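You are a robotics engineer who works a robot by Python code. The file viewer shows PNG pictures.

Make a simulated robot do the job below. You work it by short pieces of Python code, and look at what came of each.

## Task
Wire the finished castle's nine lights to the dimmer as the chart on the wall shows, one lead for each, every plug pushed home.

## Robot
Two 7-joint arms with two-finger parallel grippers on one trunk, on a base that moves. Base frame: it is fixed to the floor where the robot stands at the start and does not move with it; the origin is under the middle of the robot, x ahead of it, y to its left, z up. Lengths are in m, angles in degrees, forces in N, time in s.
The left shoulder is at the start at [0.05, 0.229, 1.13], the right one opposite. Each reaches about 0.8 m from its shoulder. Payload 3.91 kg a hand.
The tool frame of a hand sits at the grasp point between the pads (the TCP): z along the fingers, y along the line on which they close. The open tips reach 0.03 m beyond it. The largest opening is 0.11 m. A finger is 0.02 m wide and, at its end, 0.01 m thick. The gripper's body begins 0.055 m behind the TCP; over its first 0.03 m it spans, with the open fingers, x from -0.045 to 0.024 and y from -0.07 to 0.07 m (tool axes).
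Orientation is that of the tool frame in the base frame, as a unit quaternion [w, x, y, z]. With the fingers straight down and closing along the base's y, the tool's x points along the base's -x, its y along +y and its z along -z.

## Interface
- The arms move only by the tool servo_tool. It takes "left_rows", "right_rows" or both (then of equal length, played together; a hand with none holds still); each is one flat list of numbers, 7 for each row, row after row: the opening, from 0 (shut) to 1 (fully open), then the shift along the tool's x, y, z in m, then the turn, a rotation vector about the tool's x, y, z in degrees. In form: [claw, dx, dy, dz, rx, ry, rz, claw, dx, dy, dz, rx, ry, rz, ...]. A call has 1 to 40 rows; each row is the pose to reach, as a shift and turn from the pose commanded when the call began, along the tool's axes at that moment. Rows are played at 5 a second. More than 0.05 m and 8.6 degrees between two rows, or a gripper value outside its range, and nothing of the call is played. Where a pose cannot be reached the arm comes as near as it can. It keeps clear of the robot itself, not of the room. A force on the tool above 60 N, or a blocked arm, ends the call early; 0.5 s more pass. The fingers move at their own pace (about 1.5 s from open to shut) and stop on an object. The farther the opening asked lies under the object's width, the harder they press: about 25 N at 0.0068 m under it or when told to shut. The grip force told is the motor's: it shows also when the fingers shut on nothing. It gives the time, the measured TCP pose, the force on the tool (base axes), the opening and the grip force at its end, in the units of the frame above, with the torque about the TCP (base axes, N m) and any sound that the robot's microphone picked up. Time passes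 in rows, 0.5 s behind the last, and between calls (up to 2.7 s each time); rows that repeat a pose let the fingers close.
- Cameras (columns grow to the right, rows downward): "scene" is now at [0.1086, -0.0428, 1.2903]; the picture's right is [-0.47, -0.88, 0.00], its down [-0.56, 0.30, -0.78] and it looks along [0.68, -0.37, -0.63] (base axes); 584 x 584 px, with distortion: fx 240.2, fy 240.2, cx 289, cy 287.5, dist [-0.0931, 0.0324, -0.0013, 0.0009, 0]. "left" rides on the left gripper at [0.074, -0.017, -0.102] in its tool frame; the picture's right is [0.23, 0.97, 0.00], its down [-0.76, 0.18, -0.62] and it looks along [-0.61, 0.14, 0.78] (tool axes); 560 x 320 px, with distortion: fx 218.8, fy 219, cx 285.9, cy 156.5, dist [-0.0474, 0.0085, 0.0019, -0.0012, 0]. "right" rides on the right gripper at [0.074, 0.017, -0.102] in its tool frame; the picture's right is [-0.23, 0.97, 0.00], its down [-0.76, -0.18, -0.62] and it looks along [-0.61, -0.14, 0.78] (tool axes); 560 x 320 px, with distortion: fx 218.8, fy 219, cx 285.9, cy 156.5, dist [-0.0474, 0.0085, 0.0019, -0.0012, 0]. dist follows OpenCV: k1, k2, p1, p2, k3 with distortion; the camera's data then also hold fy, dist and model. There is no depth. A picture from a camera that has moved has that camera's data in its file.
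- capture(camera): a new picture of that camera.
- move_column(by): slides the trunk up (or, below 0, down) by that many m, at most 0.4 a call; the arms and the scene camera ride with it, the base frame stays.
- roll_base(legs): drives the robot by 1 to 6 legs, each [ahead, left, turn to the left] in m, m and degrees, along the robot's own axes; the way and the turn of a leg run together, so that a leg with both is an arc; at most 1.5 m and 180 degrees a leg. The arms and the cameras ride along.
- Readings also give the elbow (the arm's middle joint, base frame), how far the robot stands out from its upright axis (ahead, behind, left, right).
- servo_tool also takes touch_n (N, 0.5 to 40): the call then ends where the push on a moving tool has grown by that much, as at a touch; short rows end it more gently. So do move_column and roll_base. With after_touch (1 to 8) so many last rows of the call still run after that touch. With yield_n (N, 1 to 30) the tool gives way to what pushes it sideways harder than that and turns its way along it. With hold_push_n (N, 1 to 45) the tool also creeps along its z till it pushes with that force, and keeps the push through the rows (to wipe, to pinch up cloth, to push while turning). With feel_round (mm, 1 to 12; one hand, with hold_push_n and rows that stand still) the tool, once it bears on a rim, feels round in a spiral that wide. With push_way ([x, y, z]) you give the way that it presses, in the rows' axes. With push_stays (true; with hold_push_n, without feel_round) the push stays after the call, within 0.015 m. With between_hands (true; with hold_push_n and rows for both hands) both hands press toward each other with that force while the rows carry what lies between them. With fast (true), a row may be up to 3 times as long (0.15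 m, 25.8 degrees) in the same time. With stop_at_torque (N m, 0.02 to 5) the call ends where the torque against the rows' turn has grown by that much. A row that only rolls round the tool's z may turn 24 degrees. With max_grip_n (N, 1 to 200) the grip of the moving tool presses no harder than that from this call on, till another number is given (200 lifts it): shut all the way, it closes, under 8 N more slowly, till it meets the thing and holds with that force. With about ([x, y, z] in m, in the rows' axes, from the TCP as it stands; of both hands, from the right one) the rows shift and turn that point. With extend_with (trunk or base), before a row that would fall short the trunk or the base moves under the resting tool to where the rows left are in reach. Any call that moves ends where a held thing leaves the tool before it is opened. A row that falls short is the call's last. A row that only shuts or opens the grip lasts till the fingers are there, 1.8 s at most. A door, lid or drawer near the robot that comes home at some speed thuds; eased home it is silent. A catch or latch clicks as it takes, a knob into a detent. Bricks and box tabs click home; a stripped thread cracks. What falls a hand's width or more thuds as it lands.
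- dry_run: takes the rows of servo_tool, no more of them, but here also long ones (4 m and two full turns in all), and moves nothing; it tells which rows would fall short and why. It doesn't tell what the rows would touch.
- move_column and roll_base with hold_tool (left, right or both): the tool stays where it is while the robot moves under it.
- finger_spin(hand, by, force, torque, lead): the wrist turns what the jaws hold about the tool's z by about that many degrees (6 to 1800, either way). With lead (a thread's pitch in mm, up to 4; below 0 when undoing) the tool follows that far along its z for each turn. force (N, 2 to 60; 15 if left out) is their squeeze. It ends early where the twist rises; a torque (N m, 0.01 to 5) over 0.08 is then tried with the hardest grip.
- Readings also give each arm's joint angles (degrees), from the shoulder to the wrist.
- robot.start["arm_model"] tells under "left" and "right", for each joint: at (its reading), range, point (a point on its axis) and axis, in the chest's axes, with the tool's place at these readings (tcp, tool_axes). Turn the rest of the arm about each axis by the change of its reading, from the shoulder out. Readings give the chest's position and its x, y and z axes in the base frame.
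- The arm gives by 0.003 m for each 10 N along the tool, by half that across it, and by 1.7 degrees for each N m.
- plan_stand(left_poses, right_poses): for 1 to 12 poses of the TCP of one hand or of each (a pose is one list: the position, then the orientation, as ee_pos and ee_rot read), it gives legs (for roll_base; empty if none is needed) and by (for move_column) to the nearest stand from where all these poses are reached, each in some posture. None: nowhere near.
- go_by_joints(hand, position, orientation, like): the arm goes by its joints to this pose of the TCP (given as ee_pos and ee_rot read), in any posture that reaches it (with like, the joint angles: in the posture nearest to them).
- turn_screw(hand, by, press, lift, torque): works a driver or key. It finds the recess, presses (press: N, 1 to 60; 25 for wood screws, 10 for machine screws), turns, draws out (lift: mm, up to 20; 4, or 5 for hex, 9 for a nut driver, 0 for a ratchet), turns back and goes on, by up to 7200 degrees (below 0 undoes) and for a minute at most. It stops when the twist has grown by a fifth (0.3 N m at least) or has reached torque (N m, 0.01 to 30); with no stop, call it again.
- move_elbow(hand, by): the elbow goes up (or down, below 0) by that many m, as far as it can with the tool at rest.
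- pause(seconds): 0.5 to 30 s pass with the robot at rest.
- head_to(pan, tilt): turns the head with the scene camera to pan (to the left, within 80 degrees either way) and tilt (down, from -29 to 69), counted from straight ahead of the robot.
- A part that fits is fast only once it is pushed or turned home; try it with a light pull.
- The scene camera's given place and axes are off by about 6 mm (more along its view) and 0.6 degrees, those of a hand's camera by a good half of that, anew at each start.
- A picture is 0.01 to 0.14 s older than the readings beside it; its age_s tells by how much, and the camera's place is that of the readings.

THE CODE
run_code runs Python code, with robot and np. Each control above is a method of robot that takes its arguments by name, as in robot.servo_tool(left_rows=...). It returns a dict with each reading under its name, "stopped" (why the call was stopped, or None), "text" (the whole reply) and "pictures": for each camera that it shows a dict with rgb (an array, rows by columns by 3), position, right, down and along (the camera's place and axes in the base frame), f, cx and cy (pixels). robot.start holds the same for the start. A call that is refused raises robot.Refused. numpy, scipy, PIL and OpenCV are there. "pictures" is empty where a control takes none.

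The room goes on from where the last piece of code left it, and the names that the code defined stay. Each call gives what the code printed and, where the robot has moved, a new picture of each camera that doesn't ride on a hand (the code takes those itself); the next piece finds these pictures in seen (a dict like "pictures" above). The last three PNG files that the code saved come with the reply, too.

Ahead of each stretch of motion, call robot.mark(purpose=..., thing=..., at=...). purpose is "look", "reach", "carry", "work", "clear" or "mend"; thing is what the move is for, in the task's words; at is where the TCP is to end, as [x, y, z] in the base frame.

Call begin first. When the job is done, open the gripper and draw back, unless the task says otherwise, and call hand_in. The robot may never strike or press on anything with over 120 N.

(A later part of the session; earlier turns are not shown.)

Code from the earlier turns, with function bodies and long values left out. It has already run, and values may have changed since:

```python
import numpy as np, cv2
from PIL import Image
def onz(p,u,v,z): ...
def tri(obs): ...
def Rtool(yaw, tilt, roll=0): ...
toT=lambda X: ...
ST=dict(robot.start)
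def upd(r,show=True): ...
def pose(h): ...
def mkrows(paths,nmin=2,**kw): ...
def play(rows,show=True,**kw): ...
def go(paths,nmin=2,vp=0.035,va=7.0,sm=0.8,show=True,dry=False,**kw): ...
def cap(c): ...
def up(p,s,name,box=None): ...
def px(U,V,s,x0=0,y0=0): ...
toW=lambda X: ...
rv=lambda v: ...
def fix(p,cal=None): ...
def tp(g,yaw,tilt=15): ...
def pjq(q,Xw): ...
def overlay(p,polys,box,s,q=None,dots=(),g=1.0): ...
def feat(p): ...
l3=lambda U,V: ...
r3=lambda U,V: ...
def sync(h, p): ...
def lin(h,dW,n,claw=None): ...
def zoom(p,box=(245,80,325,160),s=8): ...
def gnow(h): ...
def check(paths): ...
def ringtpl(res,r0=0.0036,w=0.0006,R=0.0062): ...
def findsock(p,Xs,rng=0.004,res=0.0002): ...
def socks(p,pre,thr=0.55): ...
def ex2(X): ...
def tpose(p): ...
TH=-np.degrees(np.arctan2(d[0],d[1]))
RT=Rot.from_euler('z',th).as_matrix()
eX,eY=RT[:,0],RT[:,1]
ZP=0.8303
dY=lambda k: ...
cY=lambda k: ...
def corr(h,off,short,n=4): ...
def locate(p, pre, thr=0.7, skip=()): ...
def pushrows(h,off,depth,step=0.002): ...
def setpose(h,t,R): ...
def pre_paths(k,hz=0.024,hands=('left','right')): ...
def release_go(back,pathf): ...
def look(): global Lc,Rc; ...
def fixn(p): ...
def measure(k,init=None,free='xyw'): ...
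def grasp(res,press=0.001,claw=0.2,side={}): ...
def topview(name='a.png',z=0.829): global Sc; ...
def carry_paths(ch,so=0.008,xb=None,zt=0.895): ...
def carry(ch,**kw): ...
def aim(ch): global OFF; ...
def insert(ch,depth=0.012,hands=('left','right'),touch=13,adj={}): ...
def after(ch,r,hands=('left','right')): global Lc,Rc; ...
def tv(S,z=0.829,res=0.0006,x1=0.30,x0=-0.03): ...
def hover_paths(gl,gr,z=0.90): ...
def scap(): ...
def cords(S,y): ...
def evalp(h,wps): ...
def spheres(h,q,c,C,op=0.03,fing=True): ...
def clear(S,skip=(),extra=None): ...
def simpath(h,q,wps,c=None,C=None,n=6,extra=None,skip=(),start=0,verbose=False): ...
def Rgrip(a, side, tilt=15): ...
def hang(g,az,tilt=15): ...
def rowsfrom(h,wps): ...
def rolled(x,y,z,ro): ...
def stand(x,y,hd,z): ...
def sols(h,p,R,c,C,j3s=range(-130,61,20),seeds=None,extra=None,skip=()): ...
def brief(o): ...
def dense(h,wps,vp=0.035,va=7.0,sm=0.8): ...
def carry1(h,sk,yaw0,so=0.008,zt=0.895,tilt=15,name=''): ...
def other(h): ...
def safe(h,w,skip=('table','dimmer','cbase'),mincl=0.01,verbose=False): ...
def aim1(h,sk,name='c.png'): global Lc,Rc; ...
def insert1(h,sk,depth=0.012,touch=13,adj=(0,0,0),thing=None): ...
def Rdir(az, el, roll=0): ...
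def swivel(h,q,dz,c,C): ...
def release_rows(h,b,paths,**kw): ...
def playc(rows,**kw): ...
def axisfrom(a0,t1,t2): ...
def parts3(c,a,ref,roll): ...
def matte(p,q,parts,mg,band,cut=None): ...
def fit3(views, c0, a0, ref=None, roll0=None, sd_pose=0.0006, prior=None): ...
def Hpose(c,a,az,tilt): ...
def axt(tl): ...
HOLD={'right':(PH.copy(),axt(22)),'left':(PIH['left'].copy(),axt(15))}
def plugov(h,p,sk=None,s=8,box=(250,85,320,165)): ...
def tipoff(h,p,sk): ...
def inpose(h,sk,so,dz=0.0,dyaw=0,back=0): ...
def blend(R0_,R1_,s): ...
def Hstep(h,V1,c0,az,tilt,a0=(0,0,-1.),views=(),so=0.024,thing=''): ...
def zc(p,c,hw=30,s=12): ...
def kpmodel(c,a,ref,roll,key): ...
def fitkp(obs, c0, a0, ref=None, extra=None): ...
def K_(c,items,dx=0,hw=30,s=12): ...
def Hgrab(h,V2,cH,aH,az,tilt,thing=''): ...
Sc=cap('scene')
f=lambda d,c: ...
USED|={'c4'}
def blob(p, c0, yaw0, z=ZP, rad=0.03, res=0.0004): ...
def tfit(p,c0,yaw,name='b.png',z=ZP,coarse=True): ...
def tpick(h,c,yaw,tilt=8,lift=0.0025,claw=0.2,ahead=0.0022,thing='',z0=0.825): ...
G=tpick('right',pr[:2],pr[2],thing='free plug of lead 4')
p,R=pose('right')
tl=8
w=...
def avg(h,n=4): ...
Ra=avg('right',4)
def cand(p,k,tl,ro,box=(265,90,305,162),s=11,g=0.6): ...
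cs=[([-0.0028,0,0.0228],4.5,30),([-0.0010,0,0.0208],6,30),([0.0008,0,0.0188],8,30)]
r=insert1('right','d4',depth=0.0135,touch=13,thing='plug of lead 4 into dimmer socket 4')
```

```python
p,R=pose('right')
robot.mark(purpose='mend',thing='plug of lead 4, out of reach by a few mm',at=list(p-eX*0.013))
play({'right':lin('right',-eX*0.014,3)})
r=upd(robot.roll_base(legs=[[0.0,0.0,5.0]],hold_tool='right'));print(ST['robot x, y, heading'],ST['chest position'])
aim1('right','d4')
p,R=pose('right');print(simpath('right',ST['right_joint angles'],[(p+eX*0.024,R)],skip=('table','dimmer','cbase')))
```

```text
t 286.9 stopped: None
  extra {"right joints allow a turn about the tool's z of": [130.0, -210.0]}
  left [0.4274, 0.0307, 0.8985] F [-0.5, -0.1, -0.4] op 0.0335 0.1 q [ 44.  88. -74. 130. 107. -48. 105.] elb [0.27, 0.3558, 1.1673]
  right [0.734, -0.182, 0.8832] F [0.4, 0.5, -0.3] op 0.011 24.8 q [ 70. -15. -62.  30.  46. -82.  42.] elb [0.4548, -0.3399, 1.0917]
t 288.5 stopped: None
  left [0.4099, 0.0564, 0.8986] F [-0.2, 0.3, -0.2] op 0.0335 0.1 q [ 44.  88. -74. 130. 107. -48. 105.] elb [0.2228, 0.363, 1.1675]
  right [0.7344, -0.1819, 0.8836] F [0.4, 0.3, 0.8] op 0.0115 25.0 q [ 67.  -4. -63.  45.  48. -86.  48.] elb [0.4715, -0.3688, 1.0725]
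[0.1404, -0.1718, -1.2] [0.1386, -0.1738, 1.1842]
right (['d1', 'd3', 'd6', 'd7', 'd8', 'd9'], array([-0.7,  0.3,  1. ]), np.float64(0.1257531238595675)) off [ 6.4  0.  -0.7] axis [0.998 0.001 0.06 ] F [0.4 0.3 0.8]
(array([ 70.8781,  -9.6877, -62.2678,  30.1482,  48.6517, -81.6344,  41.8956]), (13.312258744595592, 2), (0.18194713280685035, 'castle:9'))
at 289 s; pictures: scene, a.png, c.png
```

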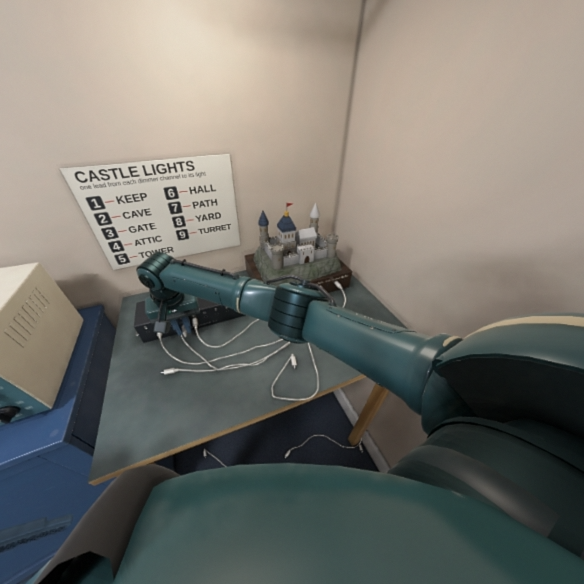

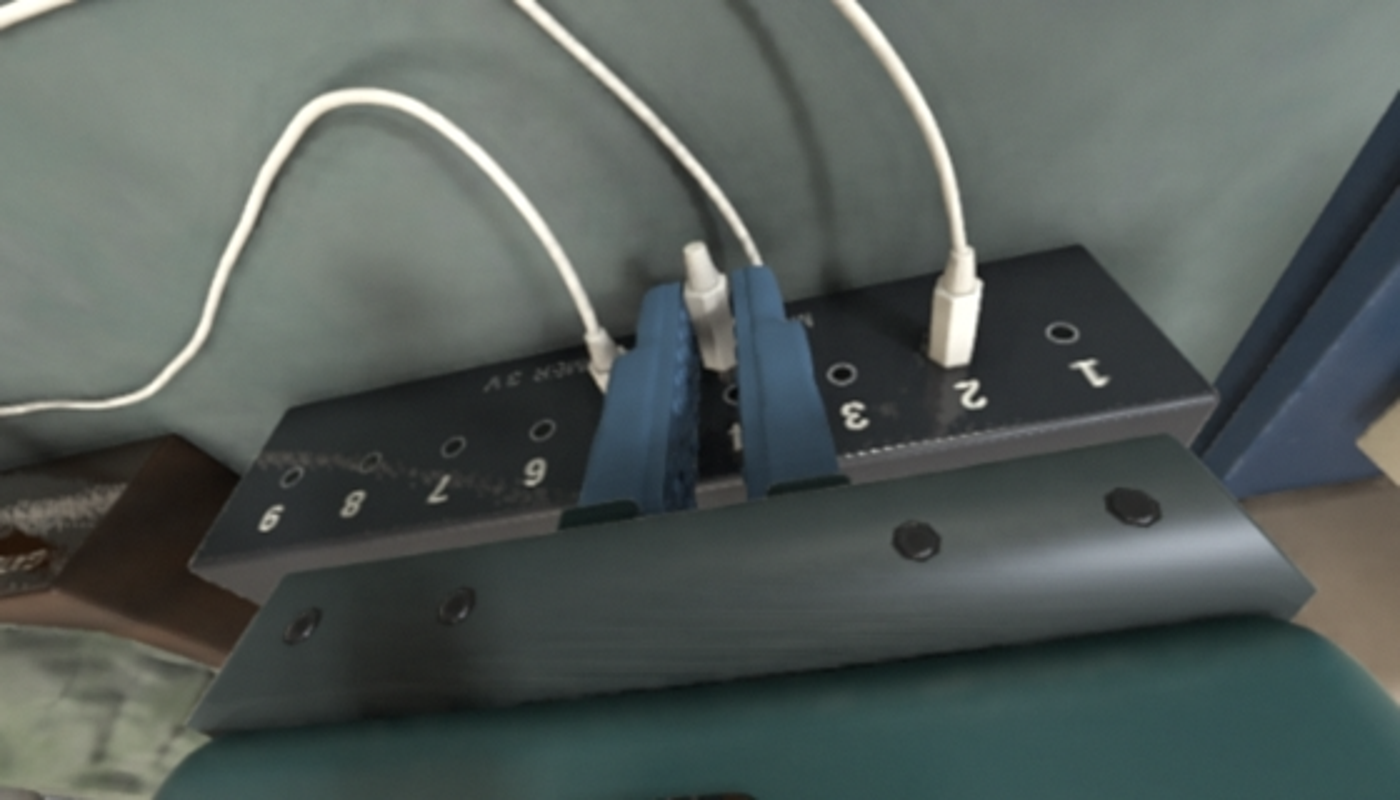

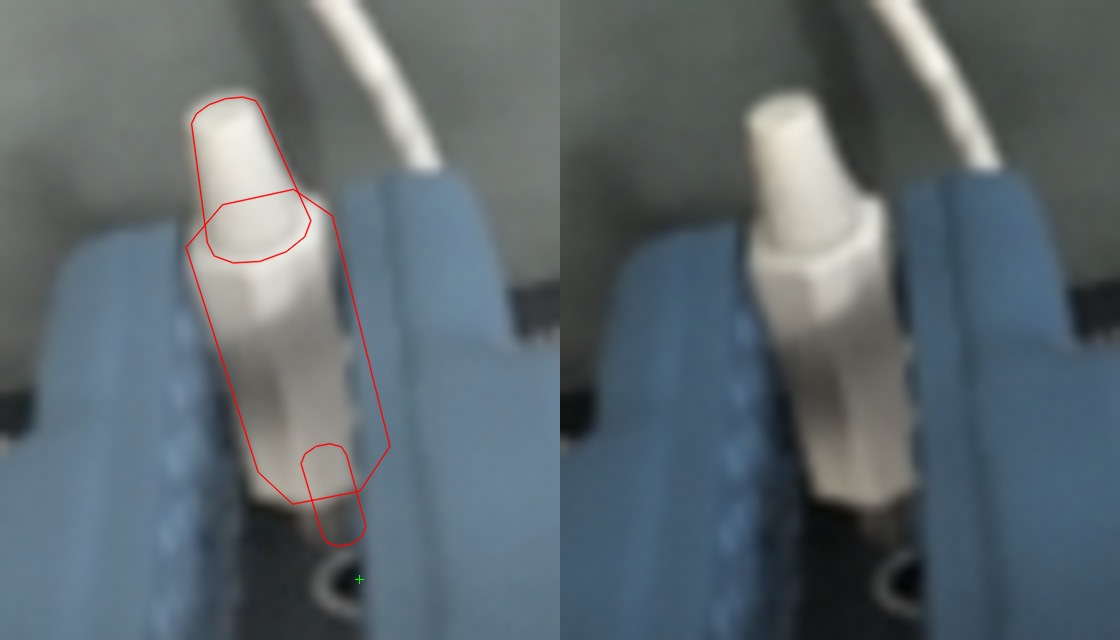

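```python
r=insert1('right','d4',depth=0.0135,touch=12,adj=(0,0.0001,0.0002),thing='plug of lead 4 into dimmer socket 4')
print(r['stopped'],r.get('heard'),np.array(r['right_ft_force'])@RT,np.array(r['right_torque'])@RT)
```

```text
t 291.9 stopped: None
  extra {"right joints allow a turn about the tool's z of": [130.0, -220.0], 'heard': 'snap'}
  left [0.4087, 0.0568, 0.8986] F [0.2, 0.8, -1.1] op 0.0335 0.0 q [ 44.  88. -74. 130. 107. -48. 105.] elb [0.2228, 0.363, 1.1675]
  right [0.7504, -0.184, 0.8835] F [-10.9, 0.3, -0.1] op 0.0114 24.7 q [ 70.  -9. -62.  33.  49. -83.  43.] elb [0.4741, -0.3438, 1.0912]
right (['d1', 'd3', 'd6', 'd7', 'd8', 'd9'], array([-1.8,  1.6,  0.1]), np.float64(0.07860715834854659)) off [-8.6 -0.7  0.2] axis [0.999 0.004 0.046] F [-10.9  -1.   -0.1]
None snap [-10.8593  -0.9873  -0.1   ] [-0.0068  0.3114  0.    ]
at 292 s; pictures: scene, a.png, c.png
```

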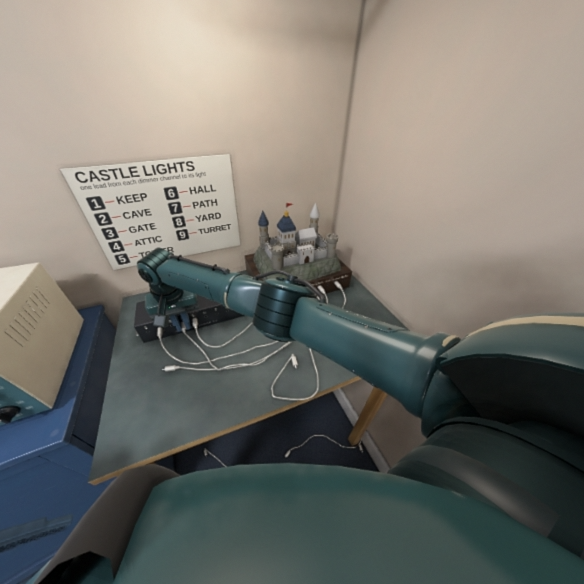

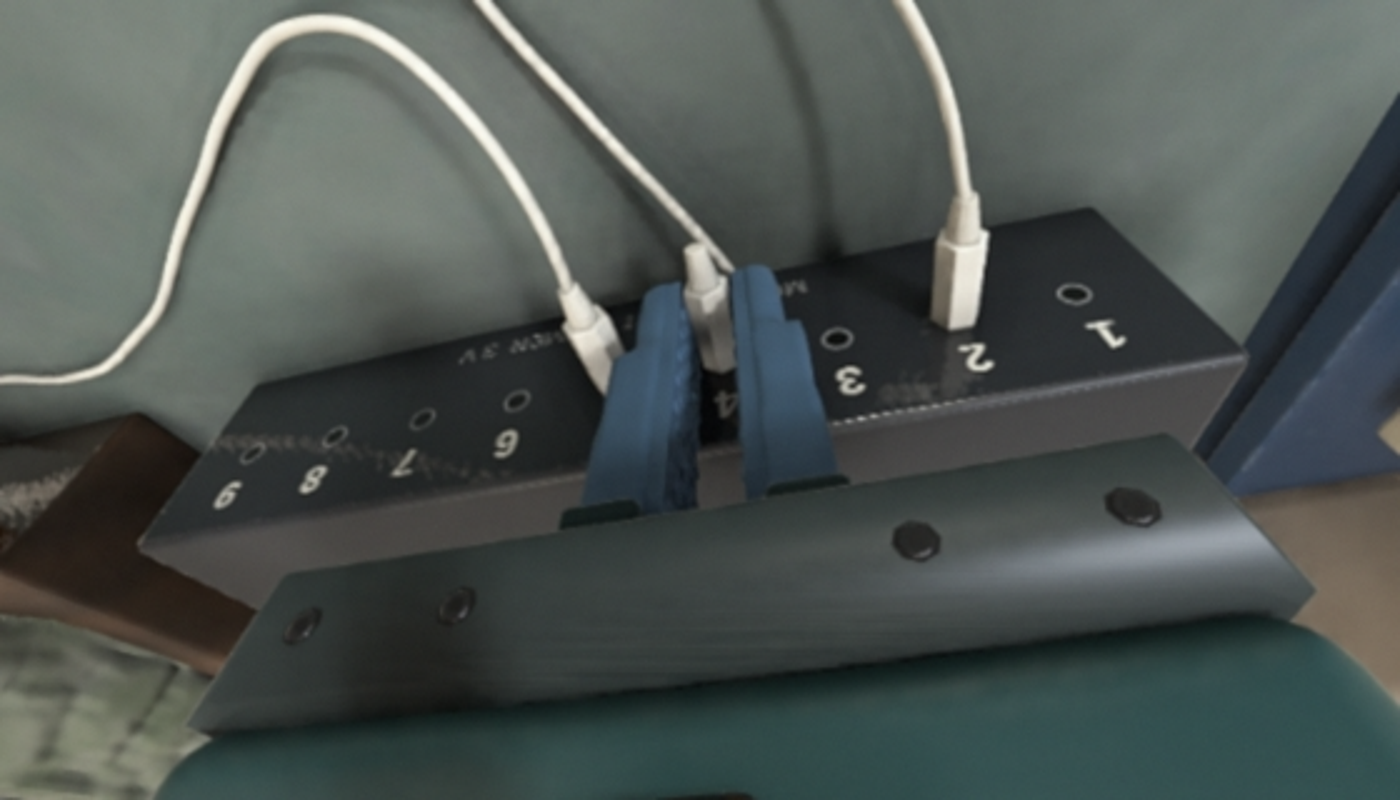

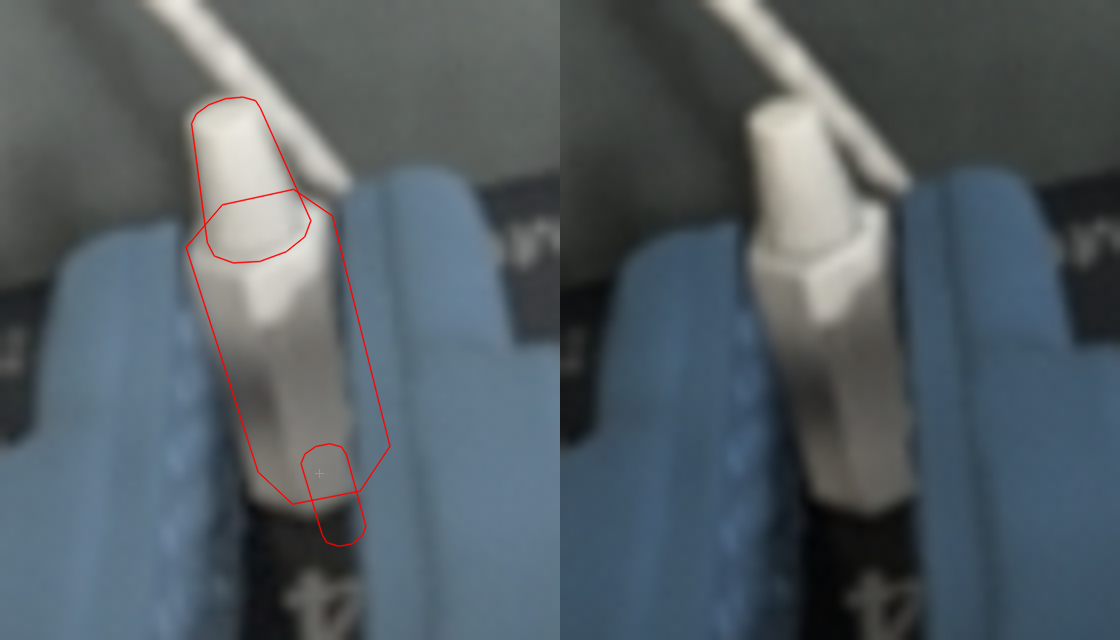

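```python
USED|={'d4'}
for i in range(3):
    S=cap('scene');out=[]
    for uv,yaw in (((171,368),90),((294,361),150)):
        c0=toT(onz(fix(S),*uv,ZP));out.append([np.round(x,3) for x in blob(S,c0,yaw)])
    print(out)
topview('a.png')
```

```text
[[array([ 0.191, -0.148]), np.float64(74.797)], [array([ 0.098, -0.441]), np.float64(175.405)]]
[[array([ 0.192, -0.149]), np.float64(74.699)], [array([ 0.098, -0.441]), np.float64(174.947)]]
[[array([ 0.193, -0.148]), np.float64(73.662)], [array([ 0.098, -0.442]), np.float64(176.021)]]
at 296 s; pictures: a.png
```

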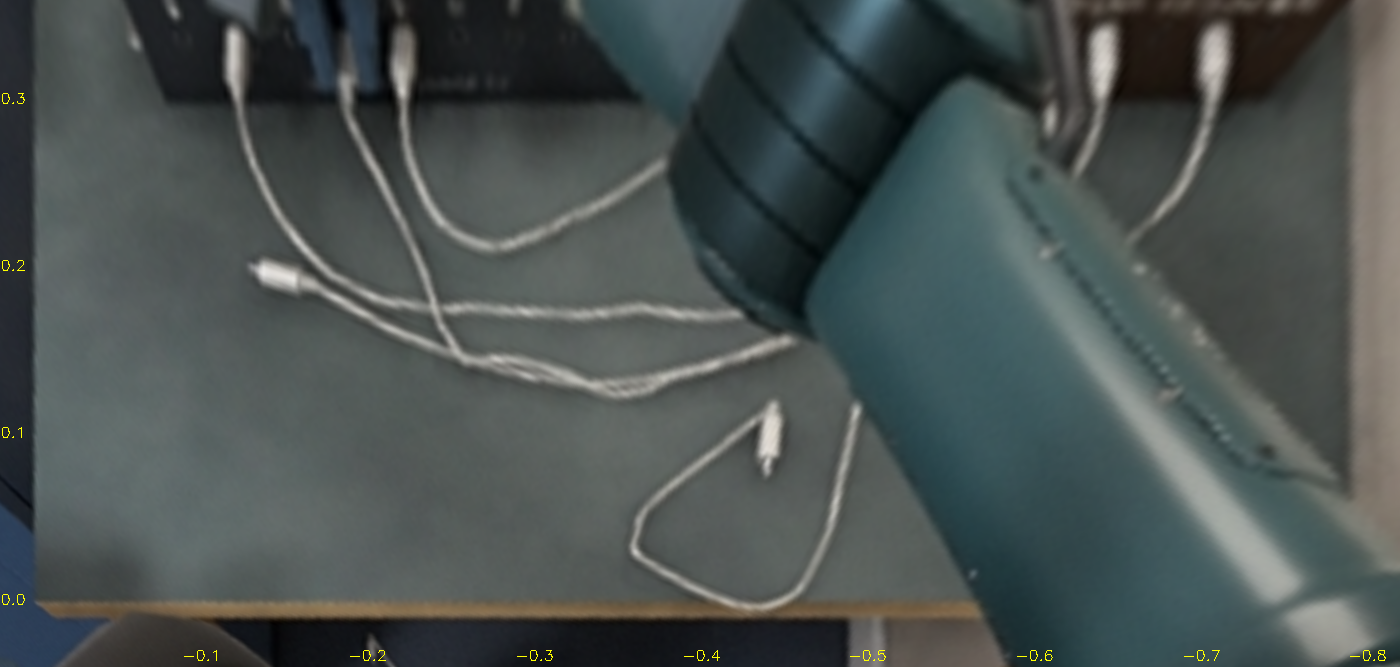

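```python
p,R=pose('right');gC=np.array([0.195,-0.148,ZP])
w=[(p-eX*0.005+[0,0,0.022],R,0.2,0.015),(*tp([0.235,-0.178,0.90],25,10),0.2),(*tp(gC+[0,0,0.045],74,12),0.2,0.02)]
safe('right',w+[tp(gC,74,12)],verbose=True)
robot.mark(purpose='reach',thing='free plug of lead 8',at=list(tp(gC,74,12)[0]))
playc(release_rows('right',0.0045,{'right':w},va=7.5))
Rc=cap('right');up(Rc,2.5,'a.png');cC,yC=tfit(Rc,gC,74)
Rc=cap('right');cC,yC=tfit(Rc,cC,yC)
```

```text
[ 71.  -6. -62.  39.  49. -86.  45.] elbow [ 0.033 -0.398  1.092] wrist [ 0.255 -0.196  1.094] (14.813300155639238, 2) (0.18377120541695566, 'castle:9')
    [ 67.   1. -64.  63.  52. -91.  33.] elbow [ 0.033 -0.44   1.07 ] wrist [ 0.202 -0.194  1.109] (14.813300155639238, 2) (0.18377120541695566, 'castle:9')
    [ 65.   3. -68.  66.  61. -85. -11.] elbow [ 0.03  -0.448  1.059] wrist [ 0.183 -0.19   1.083] (14.813300155639238, 2) (0.13979662406101526, 'legL:17')
    [ 61.   2. -70.  62.  59. -80. -14.] elbow [ 0.021 -0.444  1.042] wrist [ 0.183 -0.191  1.038] (14.813300155639238, 2) (0.12095288429954863, 'legL:17')
right [ 61.   2. -70.  62.  59. -80. -14.] ((14.813300155639238, 2), (0.12095288429954863, 'legL:17'))
t 300.4 stopped: None
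  extra {"right joints allow a turn about the tool's z of": [210.0, -160.0]}
  left [0.4092, 0.0568, 0.8983] F [0.5, 0.5, 0.9] op 0.0335 0.1 q [ 43.  88. -74. 130. 107. -48. 104.] elb [0.2244, 0.3634, 1.1676]
  right [0.6653, -0.1316, 0.8969] F [0.2, -0.3, -0.3] op 0.0223 0.0 q [ 64.   3. -68.  67.  61. -85. -12.] elb [0.4697, -0.4062, 1.0588]
plug [ 0.2041 -0.1534  0.8303] yaw 71.2 err 0.245 coarse [ 0.2058 -0.148 ] 68
plug [ 0.2049 -0.1536  0.8303] yaw 69.4 err 0.231 coarse [ 0.2067 -0.1494] 70
at 302 s; pictures: scene, a.png, b.png
```

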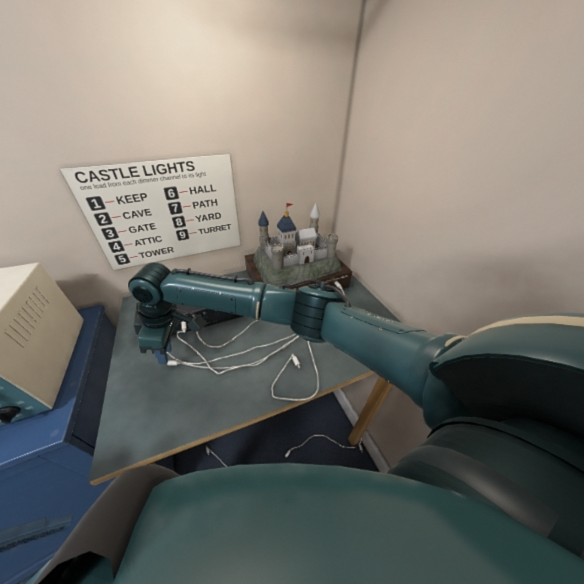

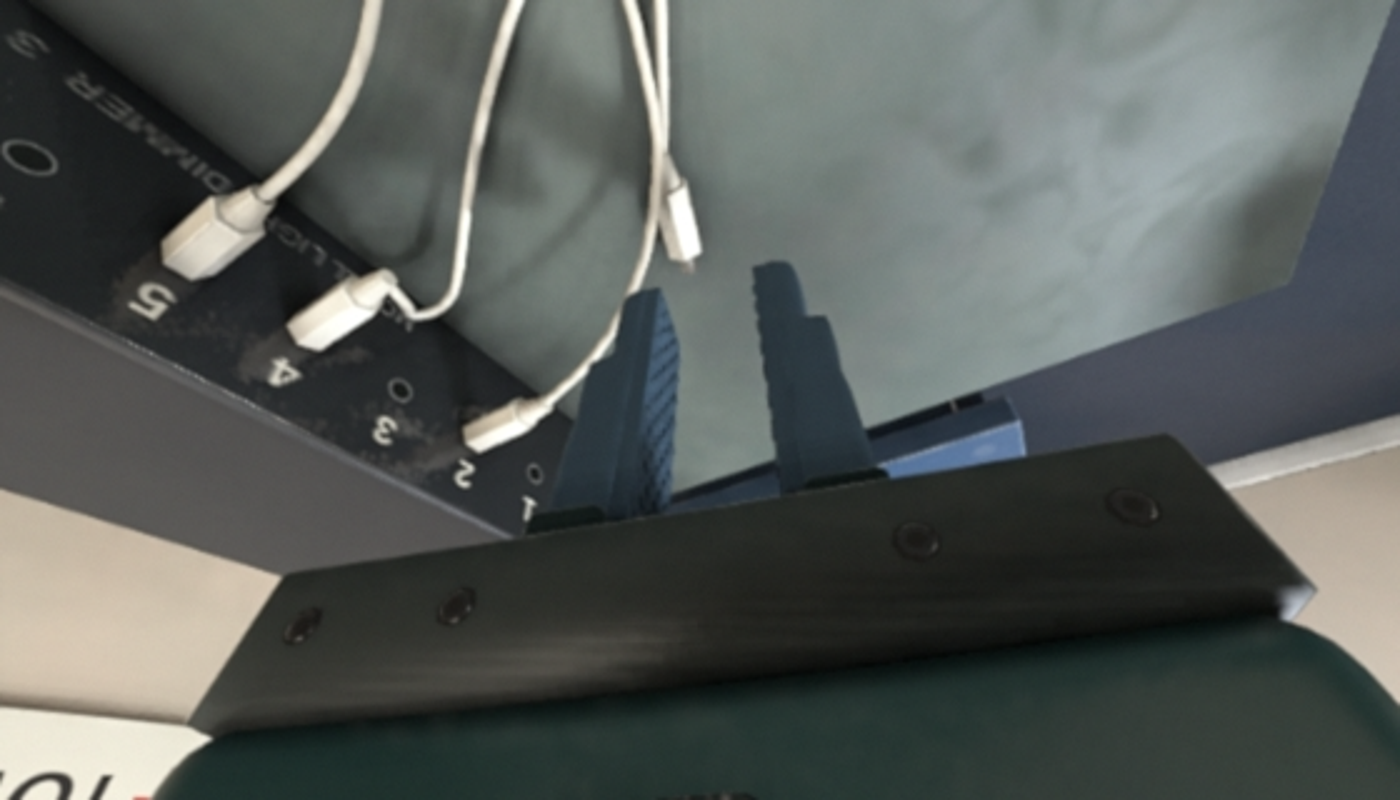

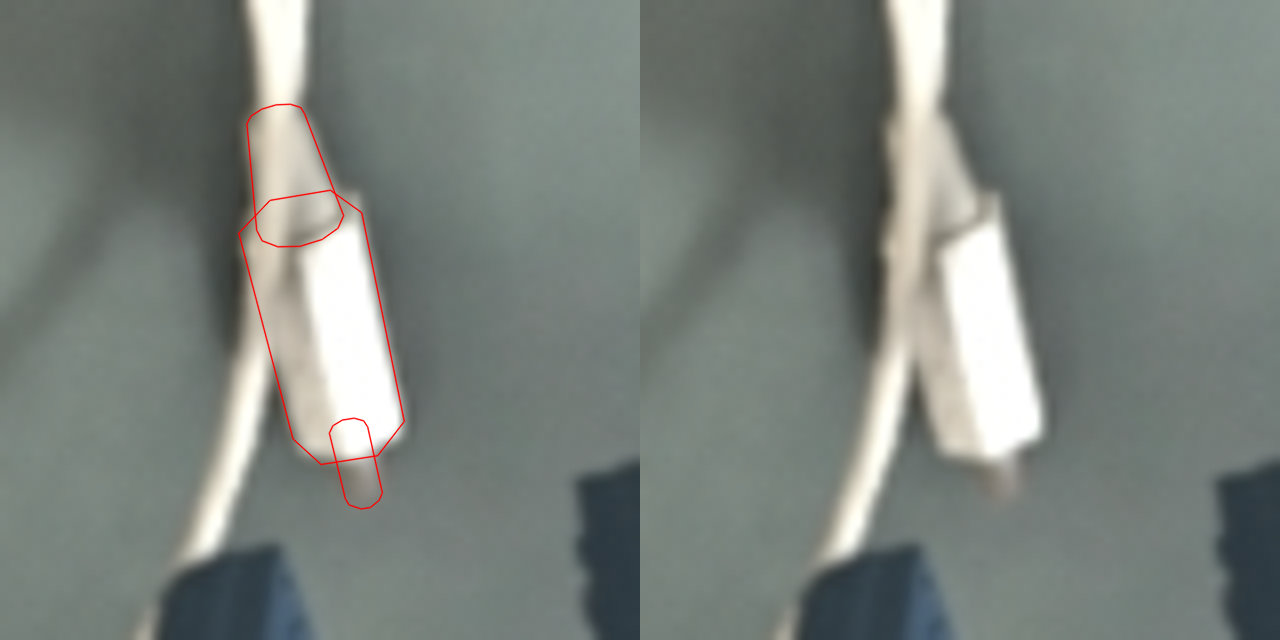

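```python
def curve3(p1,uv1,p2,uv2):
    # points uv1 of picture 1 matched onto the polyline uv2 of picture 2
    uv2=np.array(uv2,float);s=np.linspace(0,len(uv2)-1,200);d=np.c_[np.interp(s,np.arange(len(uv2)),uv2[:,0]),np.interp(s,np.arange(len(uv2)),uv2[:,1])];out=[]
    for u in uv1:
        r_=[tri([(p1,*u),(p2,*v)]) for v in d];k=int(np.argmin([x[1][0] for x in r_]));out.append(toT(r_[k][0]))
    return np.array(out)
uvh=[px(u,v,2.5) for u,v in ((560,390),(600,350),(640,275),(655,200),(657,130),(645,65),(630,5))]
uvs=[pjq(fix(Sc),toW([0.36-v*0.0006,0.02-u*0.0006,0.829]))[0]+[0.5,0] for u,v in ((237,100),(247,145),(265,195),(290,237),(325,272),(375,298),(440,308),(520,313))]
print(curve3(fixn(Rc),uvh,fix(Sc),uvs).round(4))
Rc=cap('right');cC,yC=tfit(Rc,cC,yC,coarse=False)
Rc=cap('right');cC,yC=tfit(Rc,cC,yC,coarse=False);up(Rc,2.5,'a.png')
```

```text
[[ 0.2625 -0.1347  0.8596]
 [ 0.2422 -0.1395  0.8551]
 [ 0.2196 -0.1503  0.8438]
 [ 0.2047 -0.1647  0.8345]
 [ 0.194  -0.1799  0.8296]
 [ 0.1879 -0.195   0.827 ]
 [ 0.184  -0.2069  0.8245]]
plug [ 0.2065 -0.1542  0.8303] yaw 65.3 err 0.238 coarse [ 0.2049 -0.1536] 69
plug [ 0.2069 -0.1547  0.8303] yaw 63.4 err 0.234 coarse [ 0.2065 -0.1542] 65
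at 306 s; pictures: b.png, a.png
```

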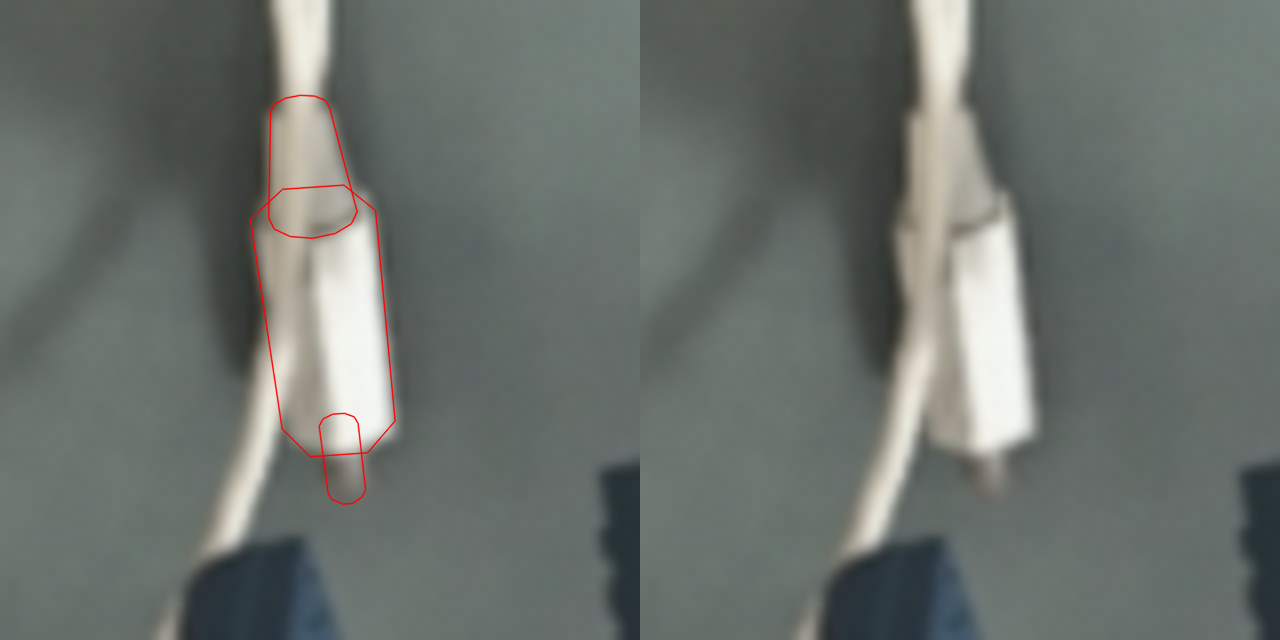

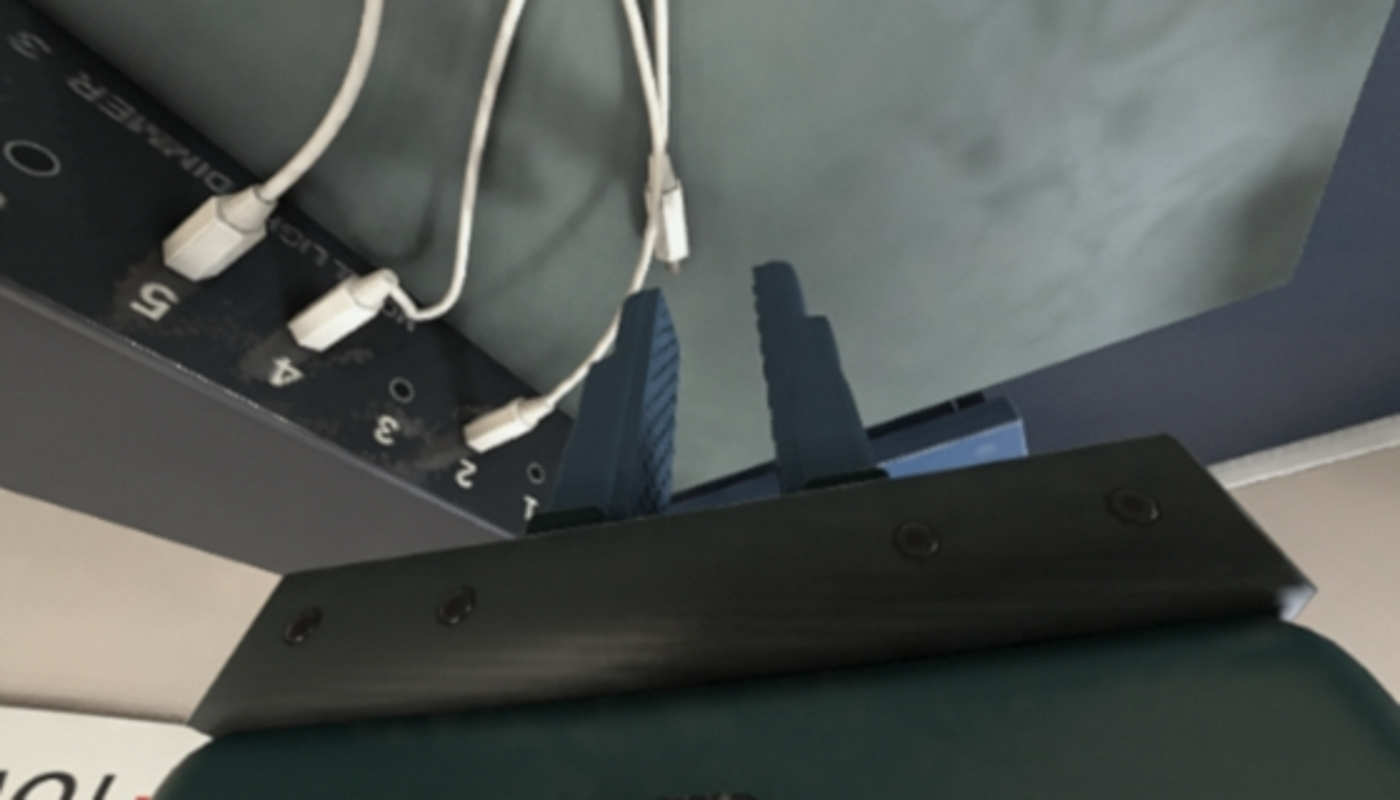

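```python
def gpose(c,yaw,tilt=8,lift=0.0025,ahead=0.0022,z0=0.825):
    R=Rtool(yaw+TH,tilt);cw=toW([c[0],c[1],z0+0.0058])
    zt=z0-0.0004+lift+0.0252*np.cos(np.radians(tilt))+0.01*np.sin(np.radians(tilt))
    k=np.array([-ahead,0,0.]);k[2]=(cw[2]-zt-R[2,0]*k[0])/R[2,2];return cw-R@k,R,k,cw
def held(h,k,cw,tilt):
    G=cap(h);t,Rm=tpose(G);k2=(cw-t)@Rm;print('in hand planned',k,'kin',k2)
    HOLD[h]=(np.array([0.5*(k[0]+k2[0]),0,0.5*(k[2]+k2[2])]),axt(tilt));setpose(h,t,Rm)
    Image.fromarray(np.hstack([plugov(h,G),zoom(G,(250,85,320,165))])).save('c.png');up(G,2.5,'a.png');return G
obs=[]
for i in range(2):
    Rc=cap('right');cC,yC=tfit(Rc,cC,yC-1,coarse=False);obs.append(np.r_[cC[:2],yC])
assert 48<yC<68 and abs(cC[0]-0.208)<0.005
yw=yC-1.5;p1,R1_,k,cw=gpose(cC+[0.0005,-0.0003,0],yw,12,lift=0.0012)
a=RT@[np.cos(np.radians(yw)),np.sin(np.radians(yw)),0];n=np.cross(a,[0,0,1]);up_=np.array([0,0,1.])
w=[(p1+a*0.034-n*0.008+up_*0.03,R1_,0.18,0.016),(p1+a*0.036-n*0.007+up_*0.004,R1_,0.18,0.012),(p1+a*0.026-n*0.001+up_*0.0008,R1_,0.18,0.008),(p1,R1_,0.18,0.008)]
print(toT(p1+a*0.036+n*0.07),n@RT)
rows=mkrows({'right':w},sm=0.3)['right'];last=rows[-1].copy();last[0]=0;print(len(rows))
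robot.mark(purpose='reach',thing='free plug of lead 8',at=list(p1))
playc({'right':np.vstack([rows,rows[-1],last])})
G=held('right',k,cw,12)
```

```text
plug [ 0.2082 -0.1551  0.8303] yaw 59.9 err 0.21 coarse [ 0.2069 -0.1547] 62
plug [ 0.2084 -0.1552  0.8303] yaw 58.9 err 0.191 coarse [ 0.2082 -0.1551] 59
[ 0.2836 -0.1687  0.8525] [ 0.8423 -0.539   0.    ]
11
t 313.2 stopped: None
  extra {'left_mean force': [0.11, -0.31, -0.23], 'right_mean force': [-0.16, -0.03, 0.09], "right joints allow a turn about the tool's z of": [190.0, -180.0]}
  left [0.4087, 0.0567, 0.8986] F [0.9, -0.6, -0.4] op 0.0335 0.1 q [ 44.  88. -74. 131. 107. -48. 105.] elb [0.2209, 0.3651, 1.1657]
  right [0.6756, -0.1394, 0.8528] F [0.8, 0.1, 0.2] op 0.0109 25.2 q [ 61.   2. -70.  63.  56. -80.   3.] elb [0.4583, -0.4024, 1.0412]
in hand planned [-0.0022  0.      0.0227] kin [-0.001  -0.0005  0.0225]
at 314 s; pictures: scene, b.png, c.png, a.png
```

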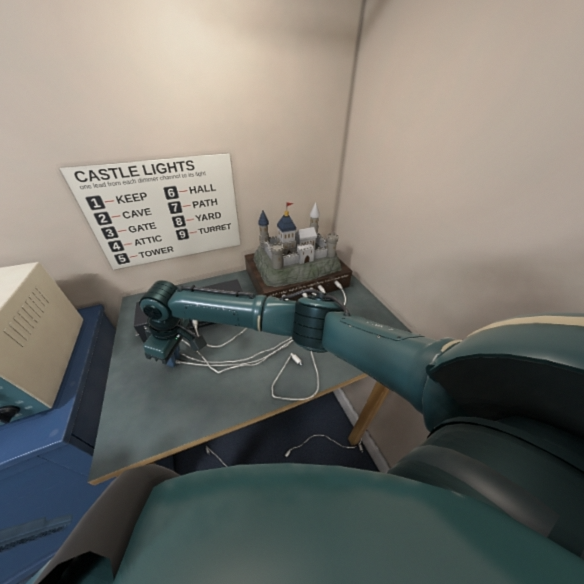

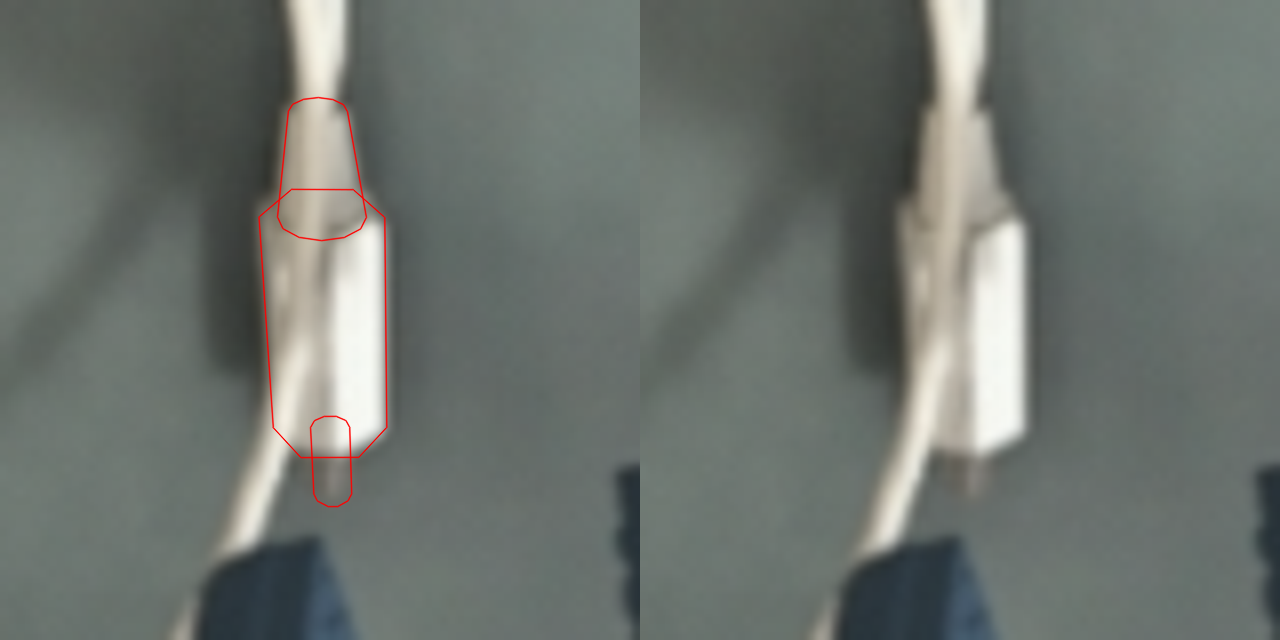

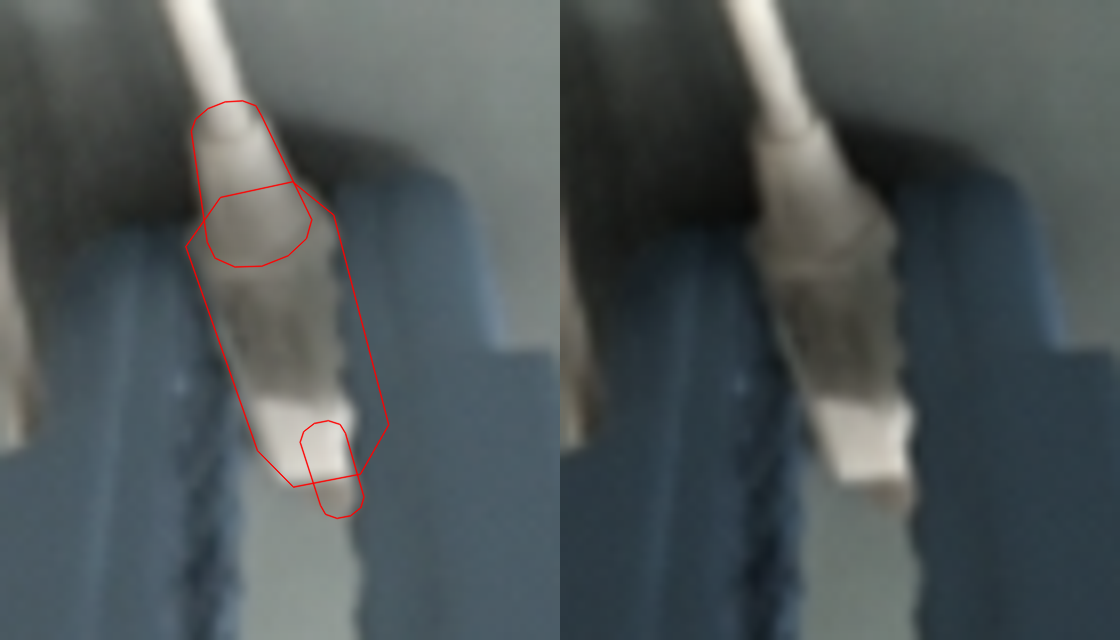

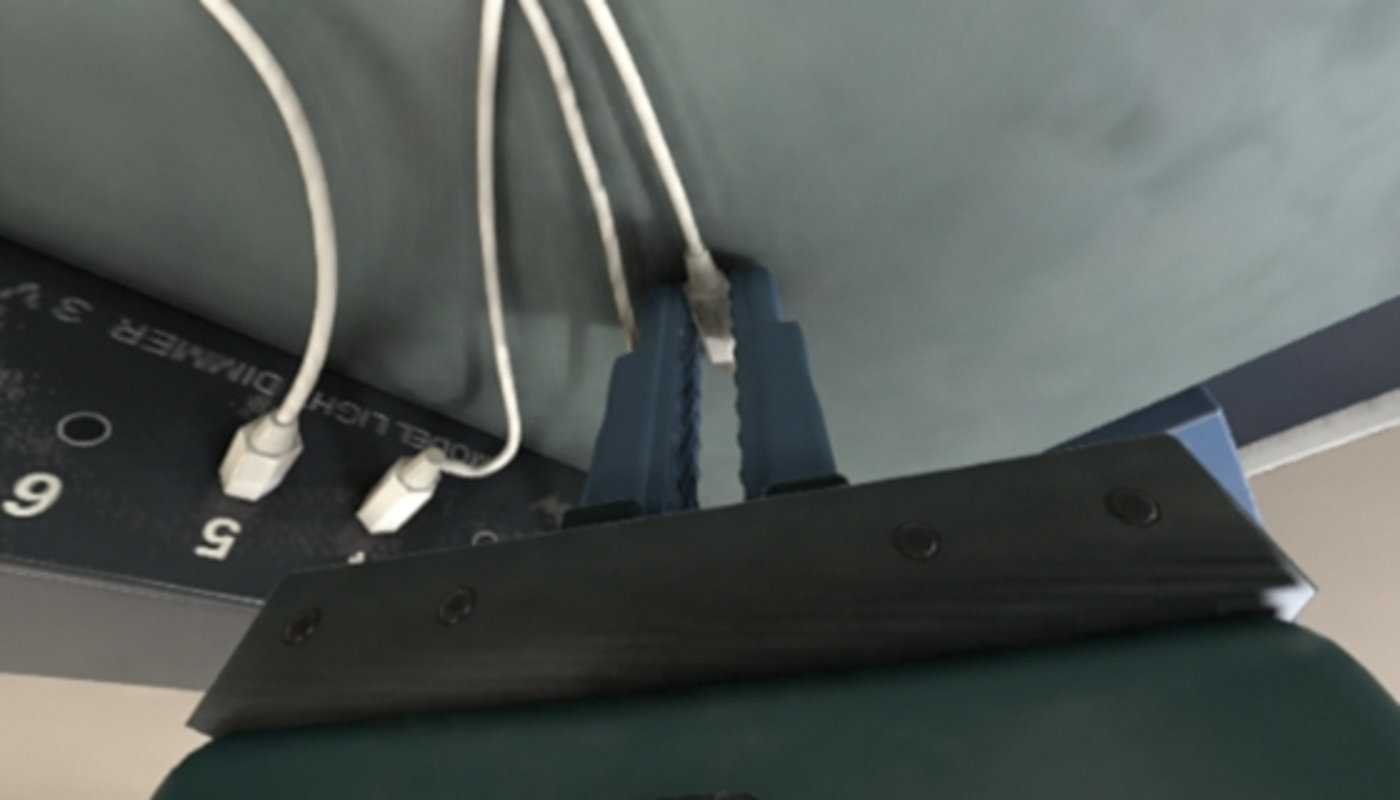

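```python
HOLD['right']=(np.array([-0.0016,0,0.0231]),axt(12));tl=12
p,R=pose('right')
w=[(p+RT@[-0.008,0.003,0.025],R,0,0.018),(*tp([0.2,-0.2,0.905],42,tl),0),(*tp([0.23,-0.30,0.90],8,tl),0),(*inpose('right','d8',0.009,0.004,0,0.008),0,0.014),(*inpose('right','d8',0.009),0,0.006)]
safe('right',w)
robot.mark(purpose='carry',thing='plug of lead 8 to dimmer socket 8',at=list(w[-1][0]))
go({'right':w},va=7.5)
aim1('right','d8')
```

```text
right [ 60.  19. -60.  72.  48. -90.  49.] ((18.887521896906108, 6), (0.08037670413025799, 'castle:9'))
t 317.4 stopped: None
  extra {"right joints allow a turn about the tool's z of": [160.0, -230.0]}
  left [0.4087, 0.0566, 0.8987] F [-0.3, -0.6, -0.3] op 0.0335 0.0 q [ 43.  88. -74. 130. 107. -48. 104.] elb [0.2235, 0.3644, 1.1707]
  right [0.7168, -0.3055, 0.8856] F [0.6, -0.7, -0.5] op 0.0109 24.9 q [ 59.  19. -59.  73.  47. -90.  49.] elb [0.443, -0.4927, 1.0433]
right (['d3', 'd6', 'd7'], array([-1.8,  0.6,  0.8]), np.float64(0.1206340627453244)) off [ 9.5  0.4 -1. ] axis [1.    0.001 0.006] F [ 0.7 -0.6 -0.5]
at 318 s; pictures: scene, a.png, c.png
```

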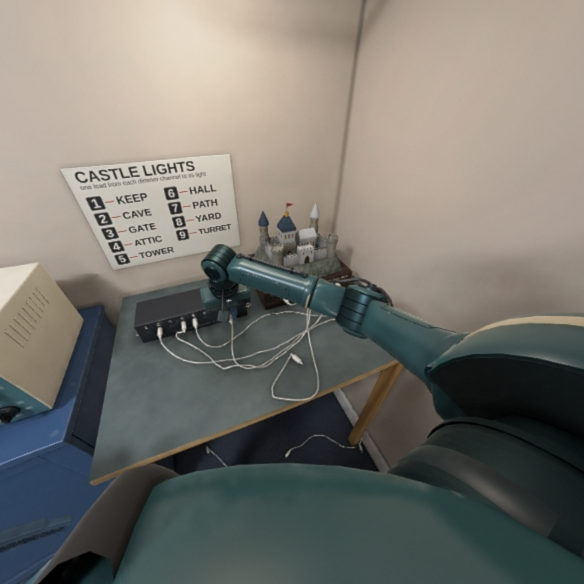

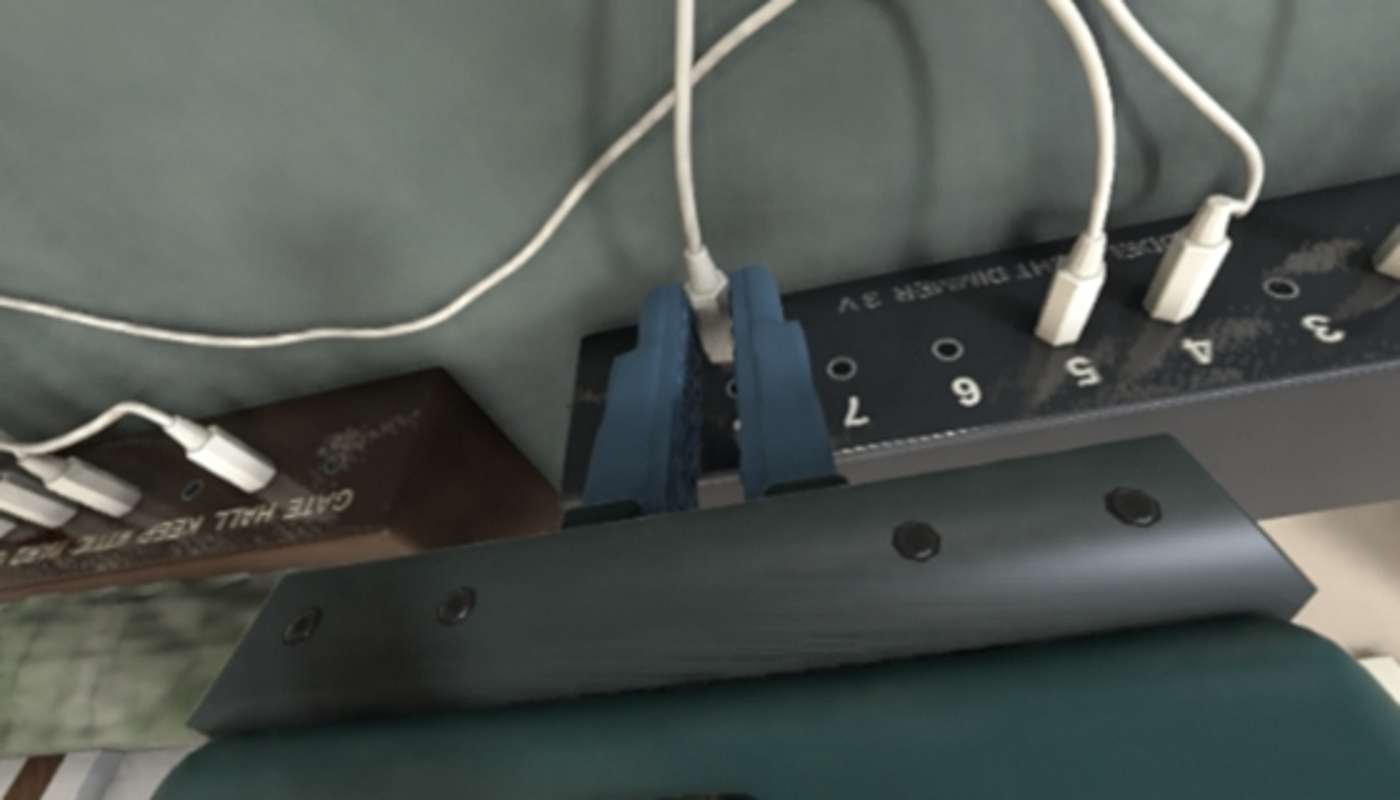

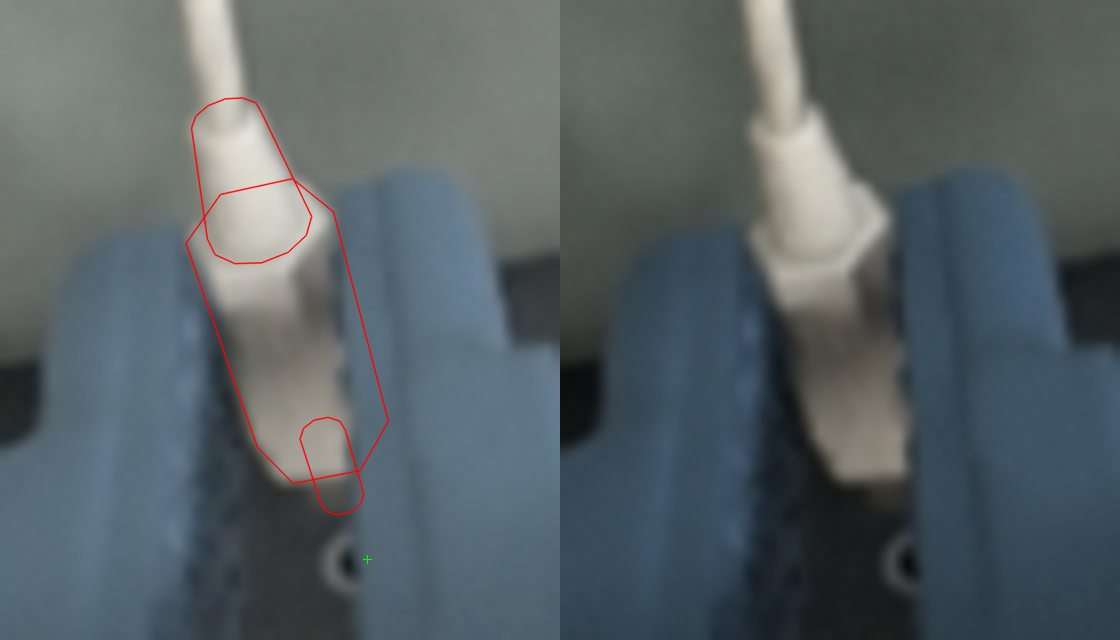

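```python
r=insert1('right','d8',depth=0.0135,touch=13,thing='plug of lead 8 into dimmer socket 8')
print(r['stopped'],r.get('heard'),np.array(r['right_ft_force'])@RT,np.array(r['right_torque'])@RT)
topview('b.png')
```

```text
t 320.4 stopped: stopped in row 9 (right hand): the force on the tool changed by as much as was asked; the commanded pose now lies on the row's line, as far along as the tool got
  extra {"right joints allow a turn about the tool's z of": [160.0, -230.0], 'stopped in row 9 (right hand)': "the force on the tool changed by as much as was asked; the commanded pose now lies on the row's line, as far along as the tool got"}
  left [0.4083, 0.0566, 0.8988] F [0.3, -0.1, -0.5] op 0.0335 0.0 q [ 43.  88. -74. 130. 107. -48. 104.] elb [0.2235, 0.3644, 1.1707]
  right [0.7266, -0.3061, 0.8856] F [-3.9, -0.7, 2.2] op 0.0109 25.4 q [ 60.  17. -59.  68.  47. -89.  46.] elb [0.4506, -0.4778, 1.0452]
right (['d3', 'd6', 'd7'], array([-1.7,  0.5, -0. ]), np.float64(0.03450296265441466)) off [-0.1 -0.7  0. ] axis [ 1.     0.003 -0.006] F [-3.8 -1.2  2.2]
stopped in row 9 (right hand): the force on the tool changed by as much as was asked; the commanded pose now lies on the row's line, as far along as the tool got None [-3.7903 -1.155   2.2   ] [-0.0374 -0.0246 -0.04  ]
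at 322 s; pictures: scene, a.png, c.png, b.png
```

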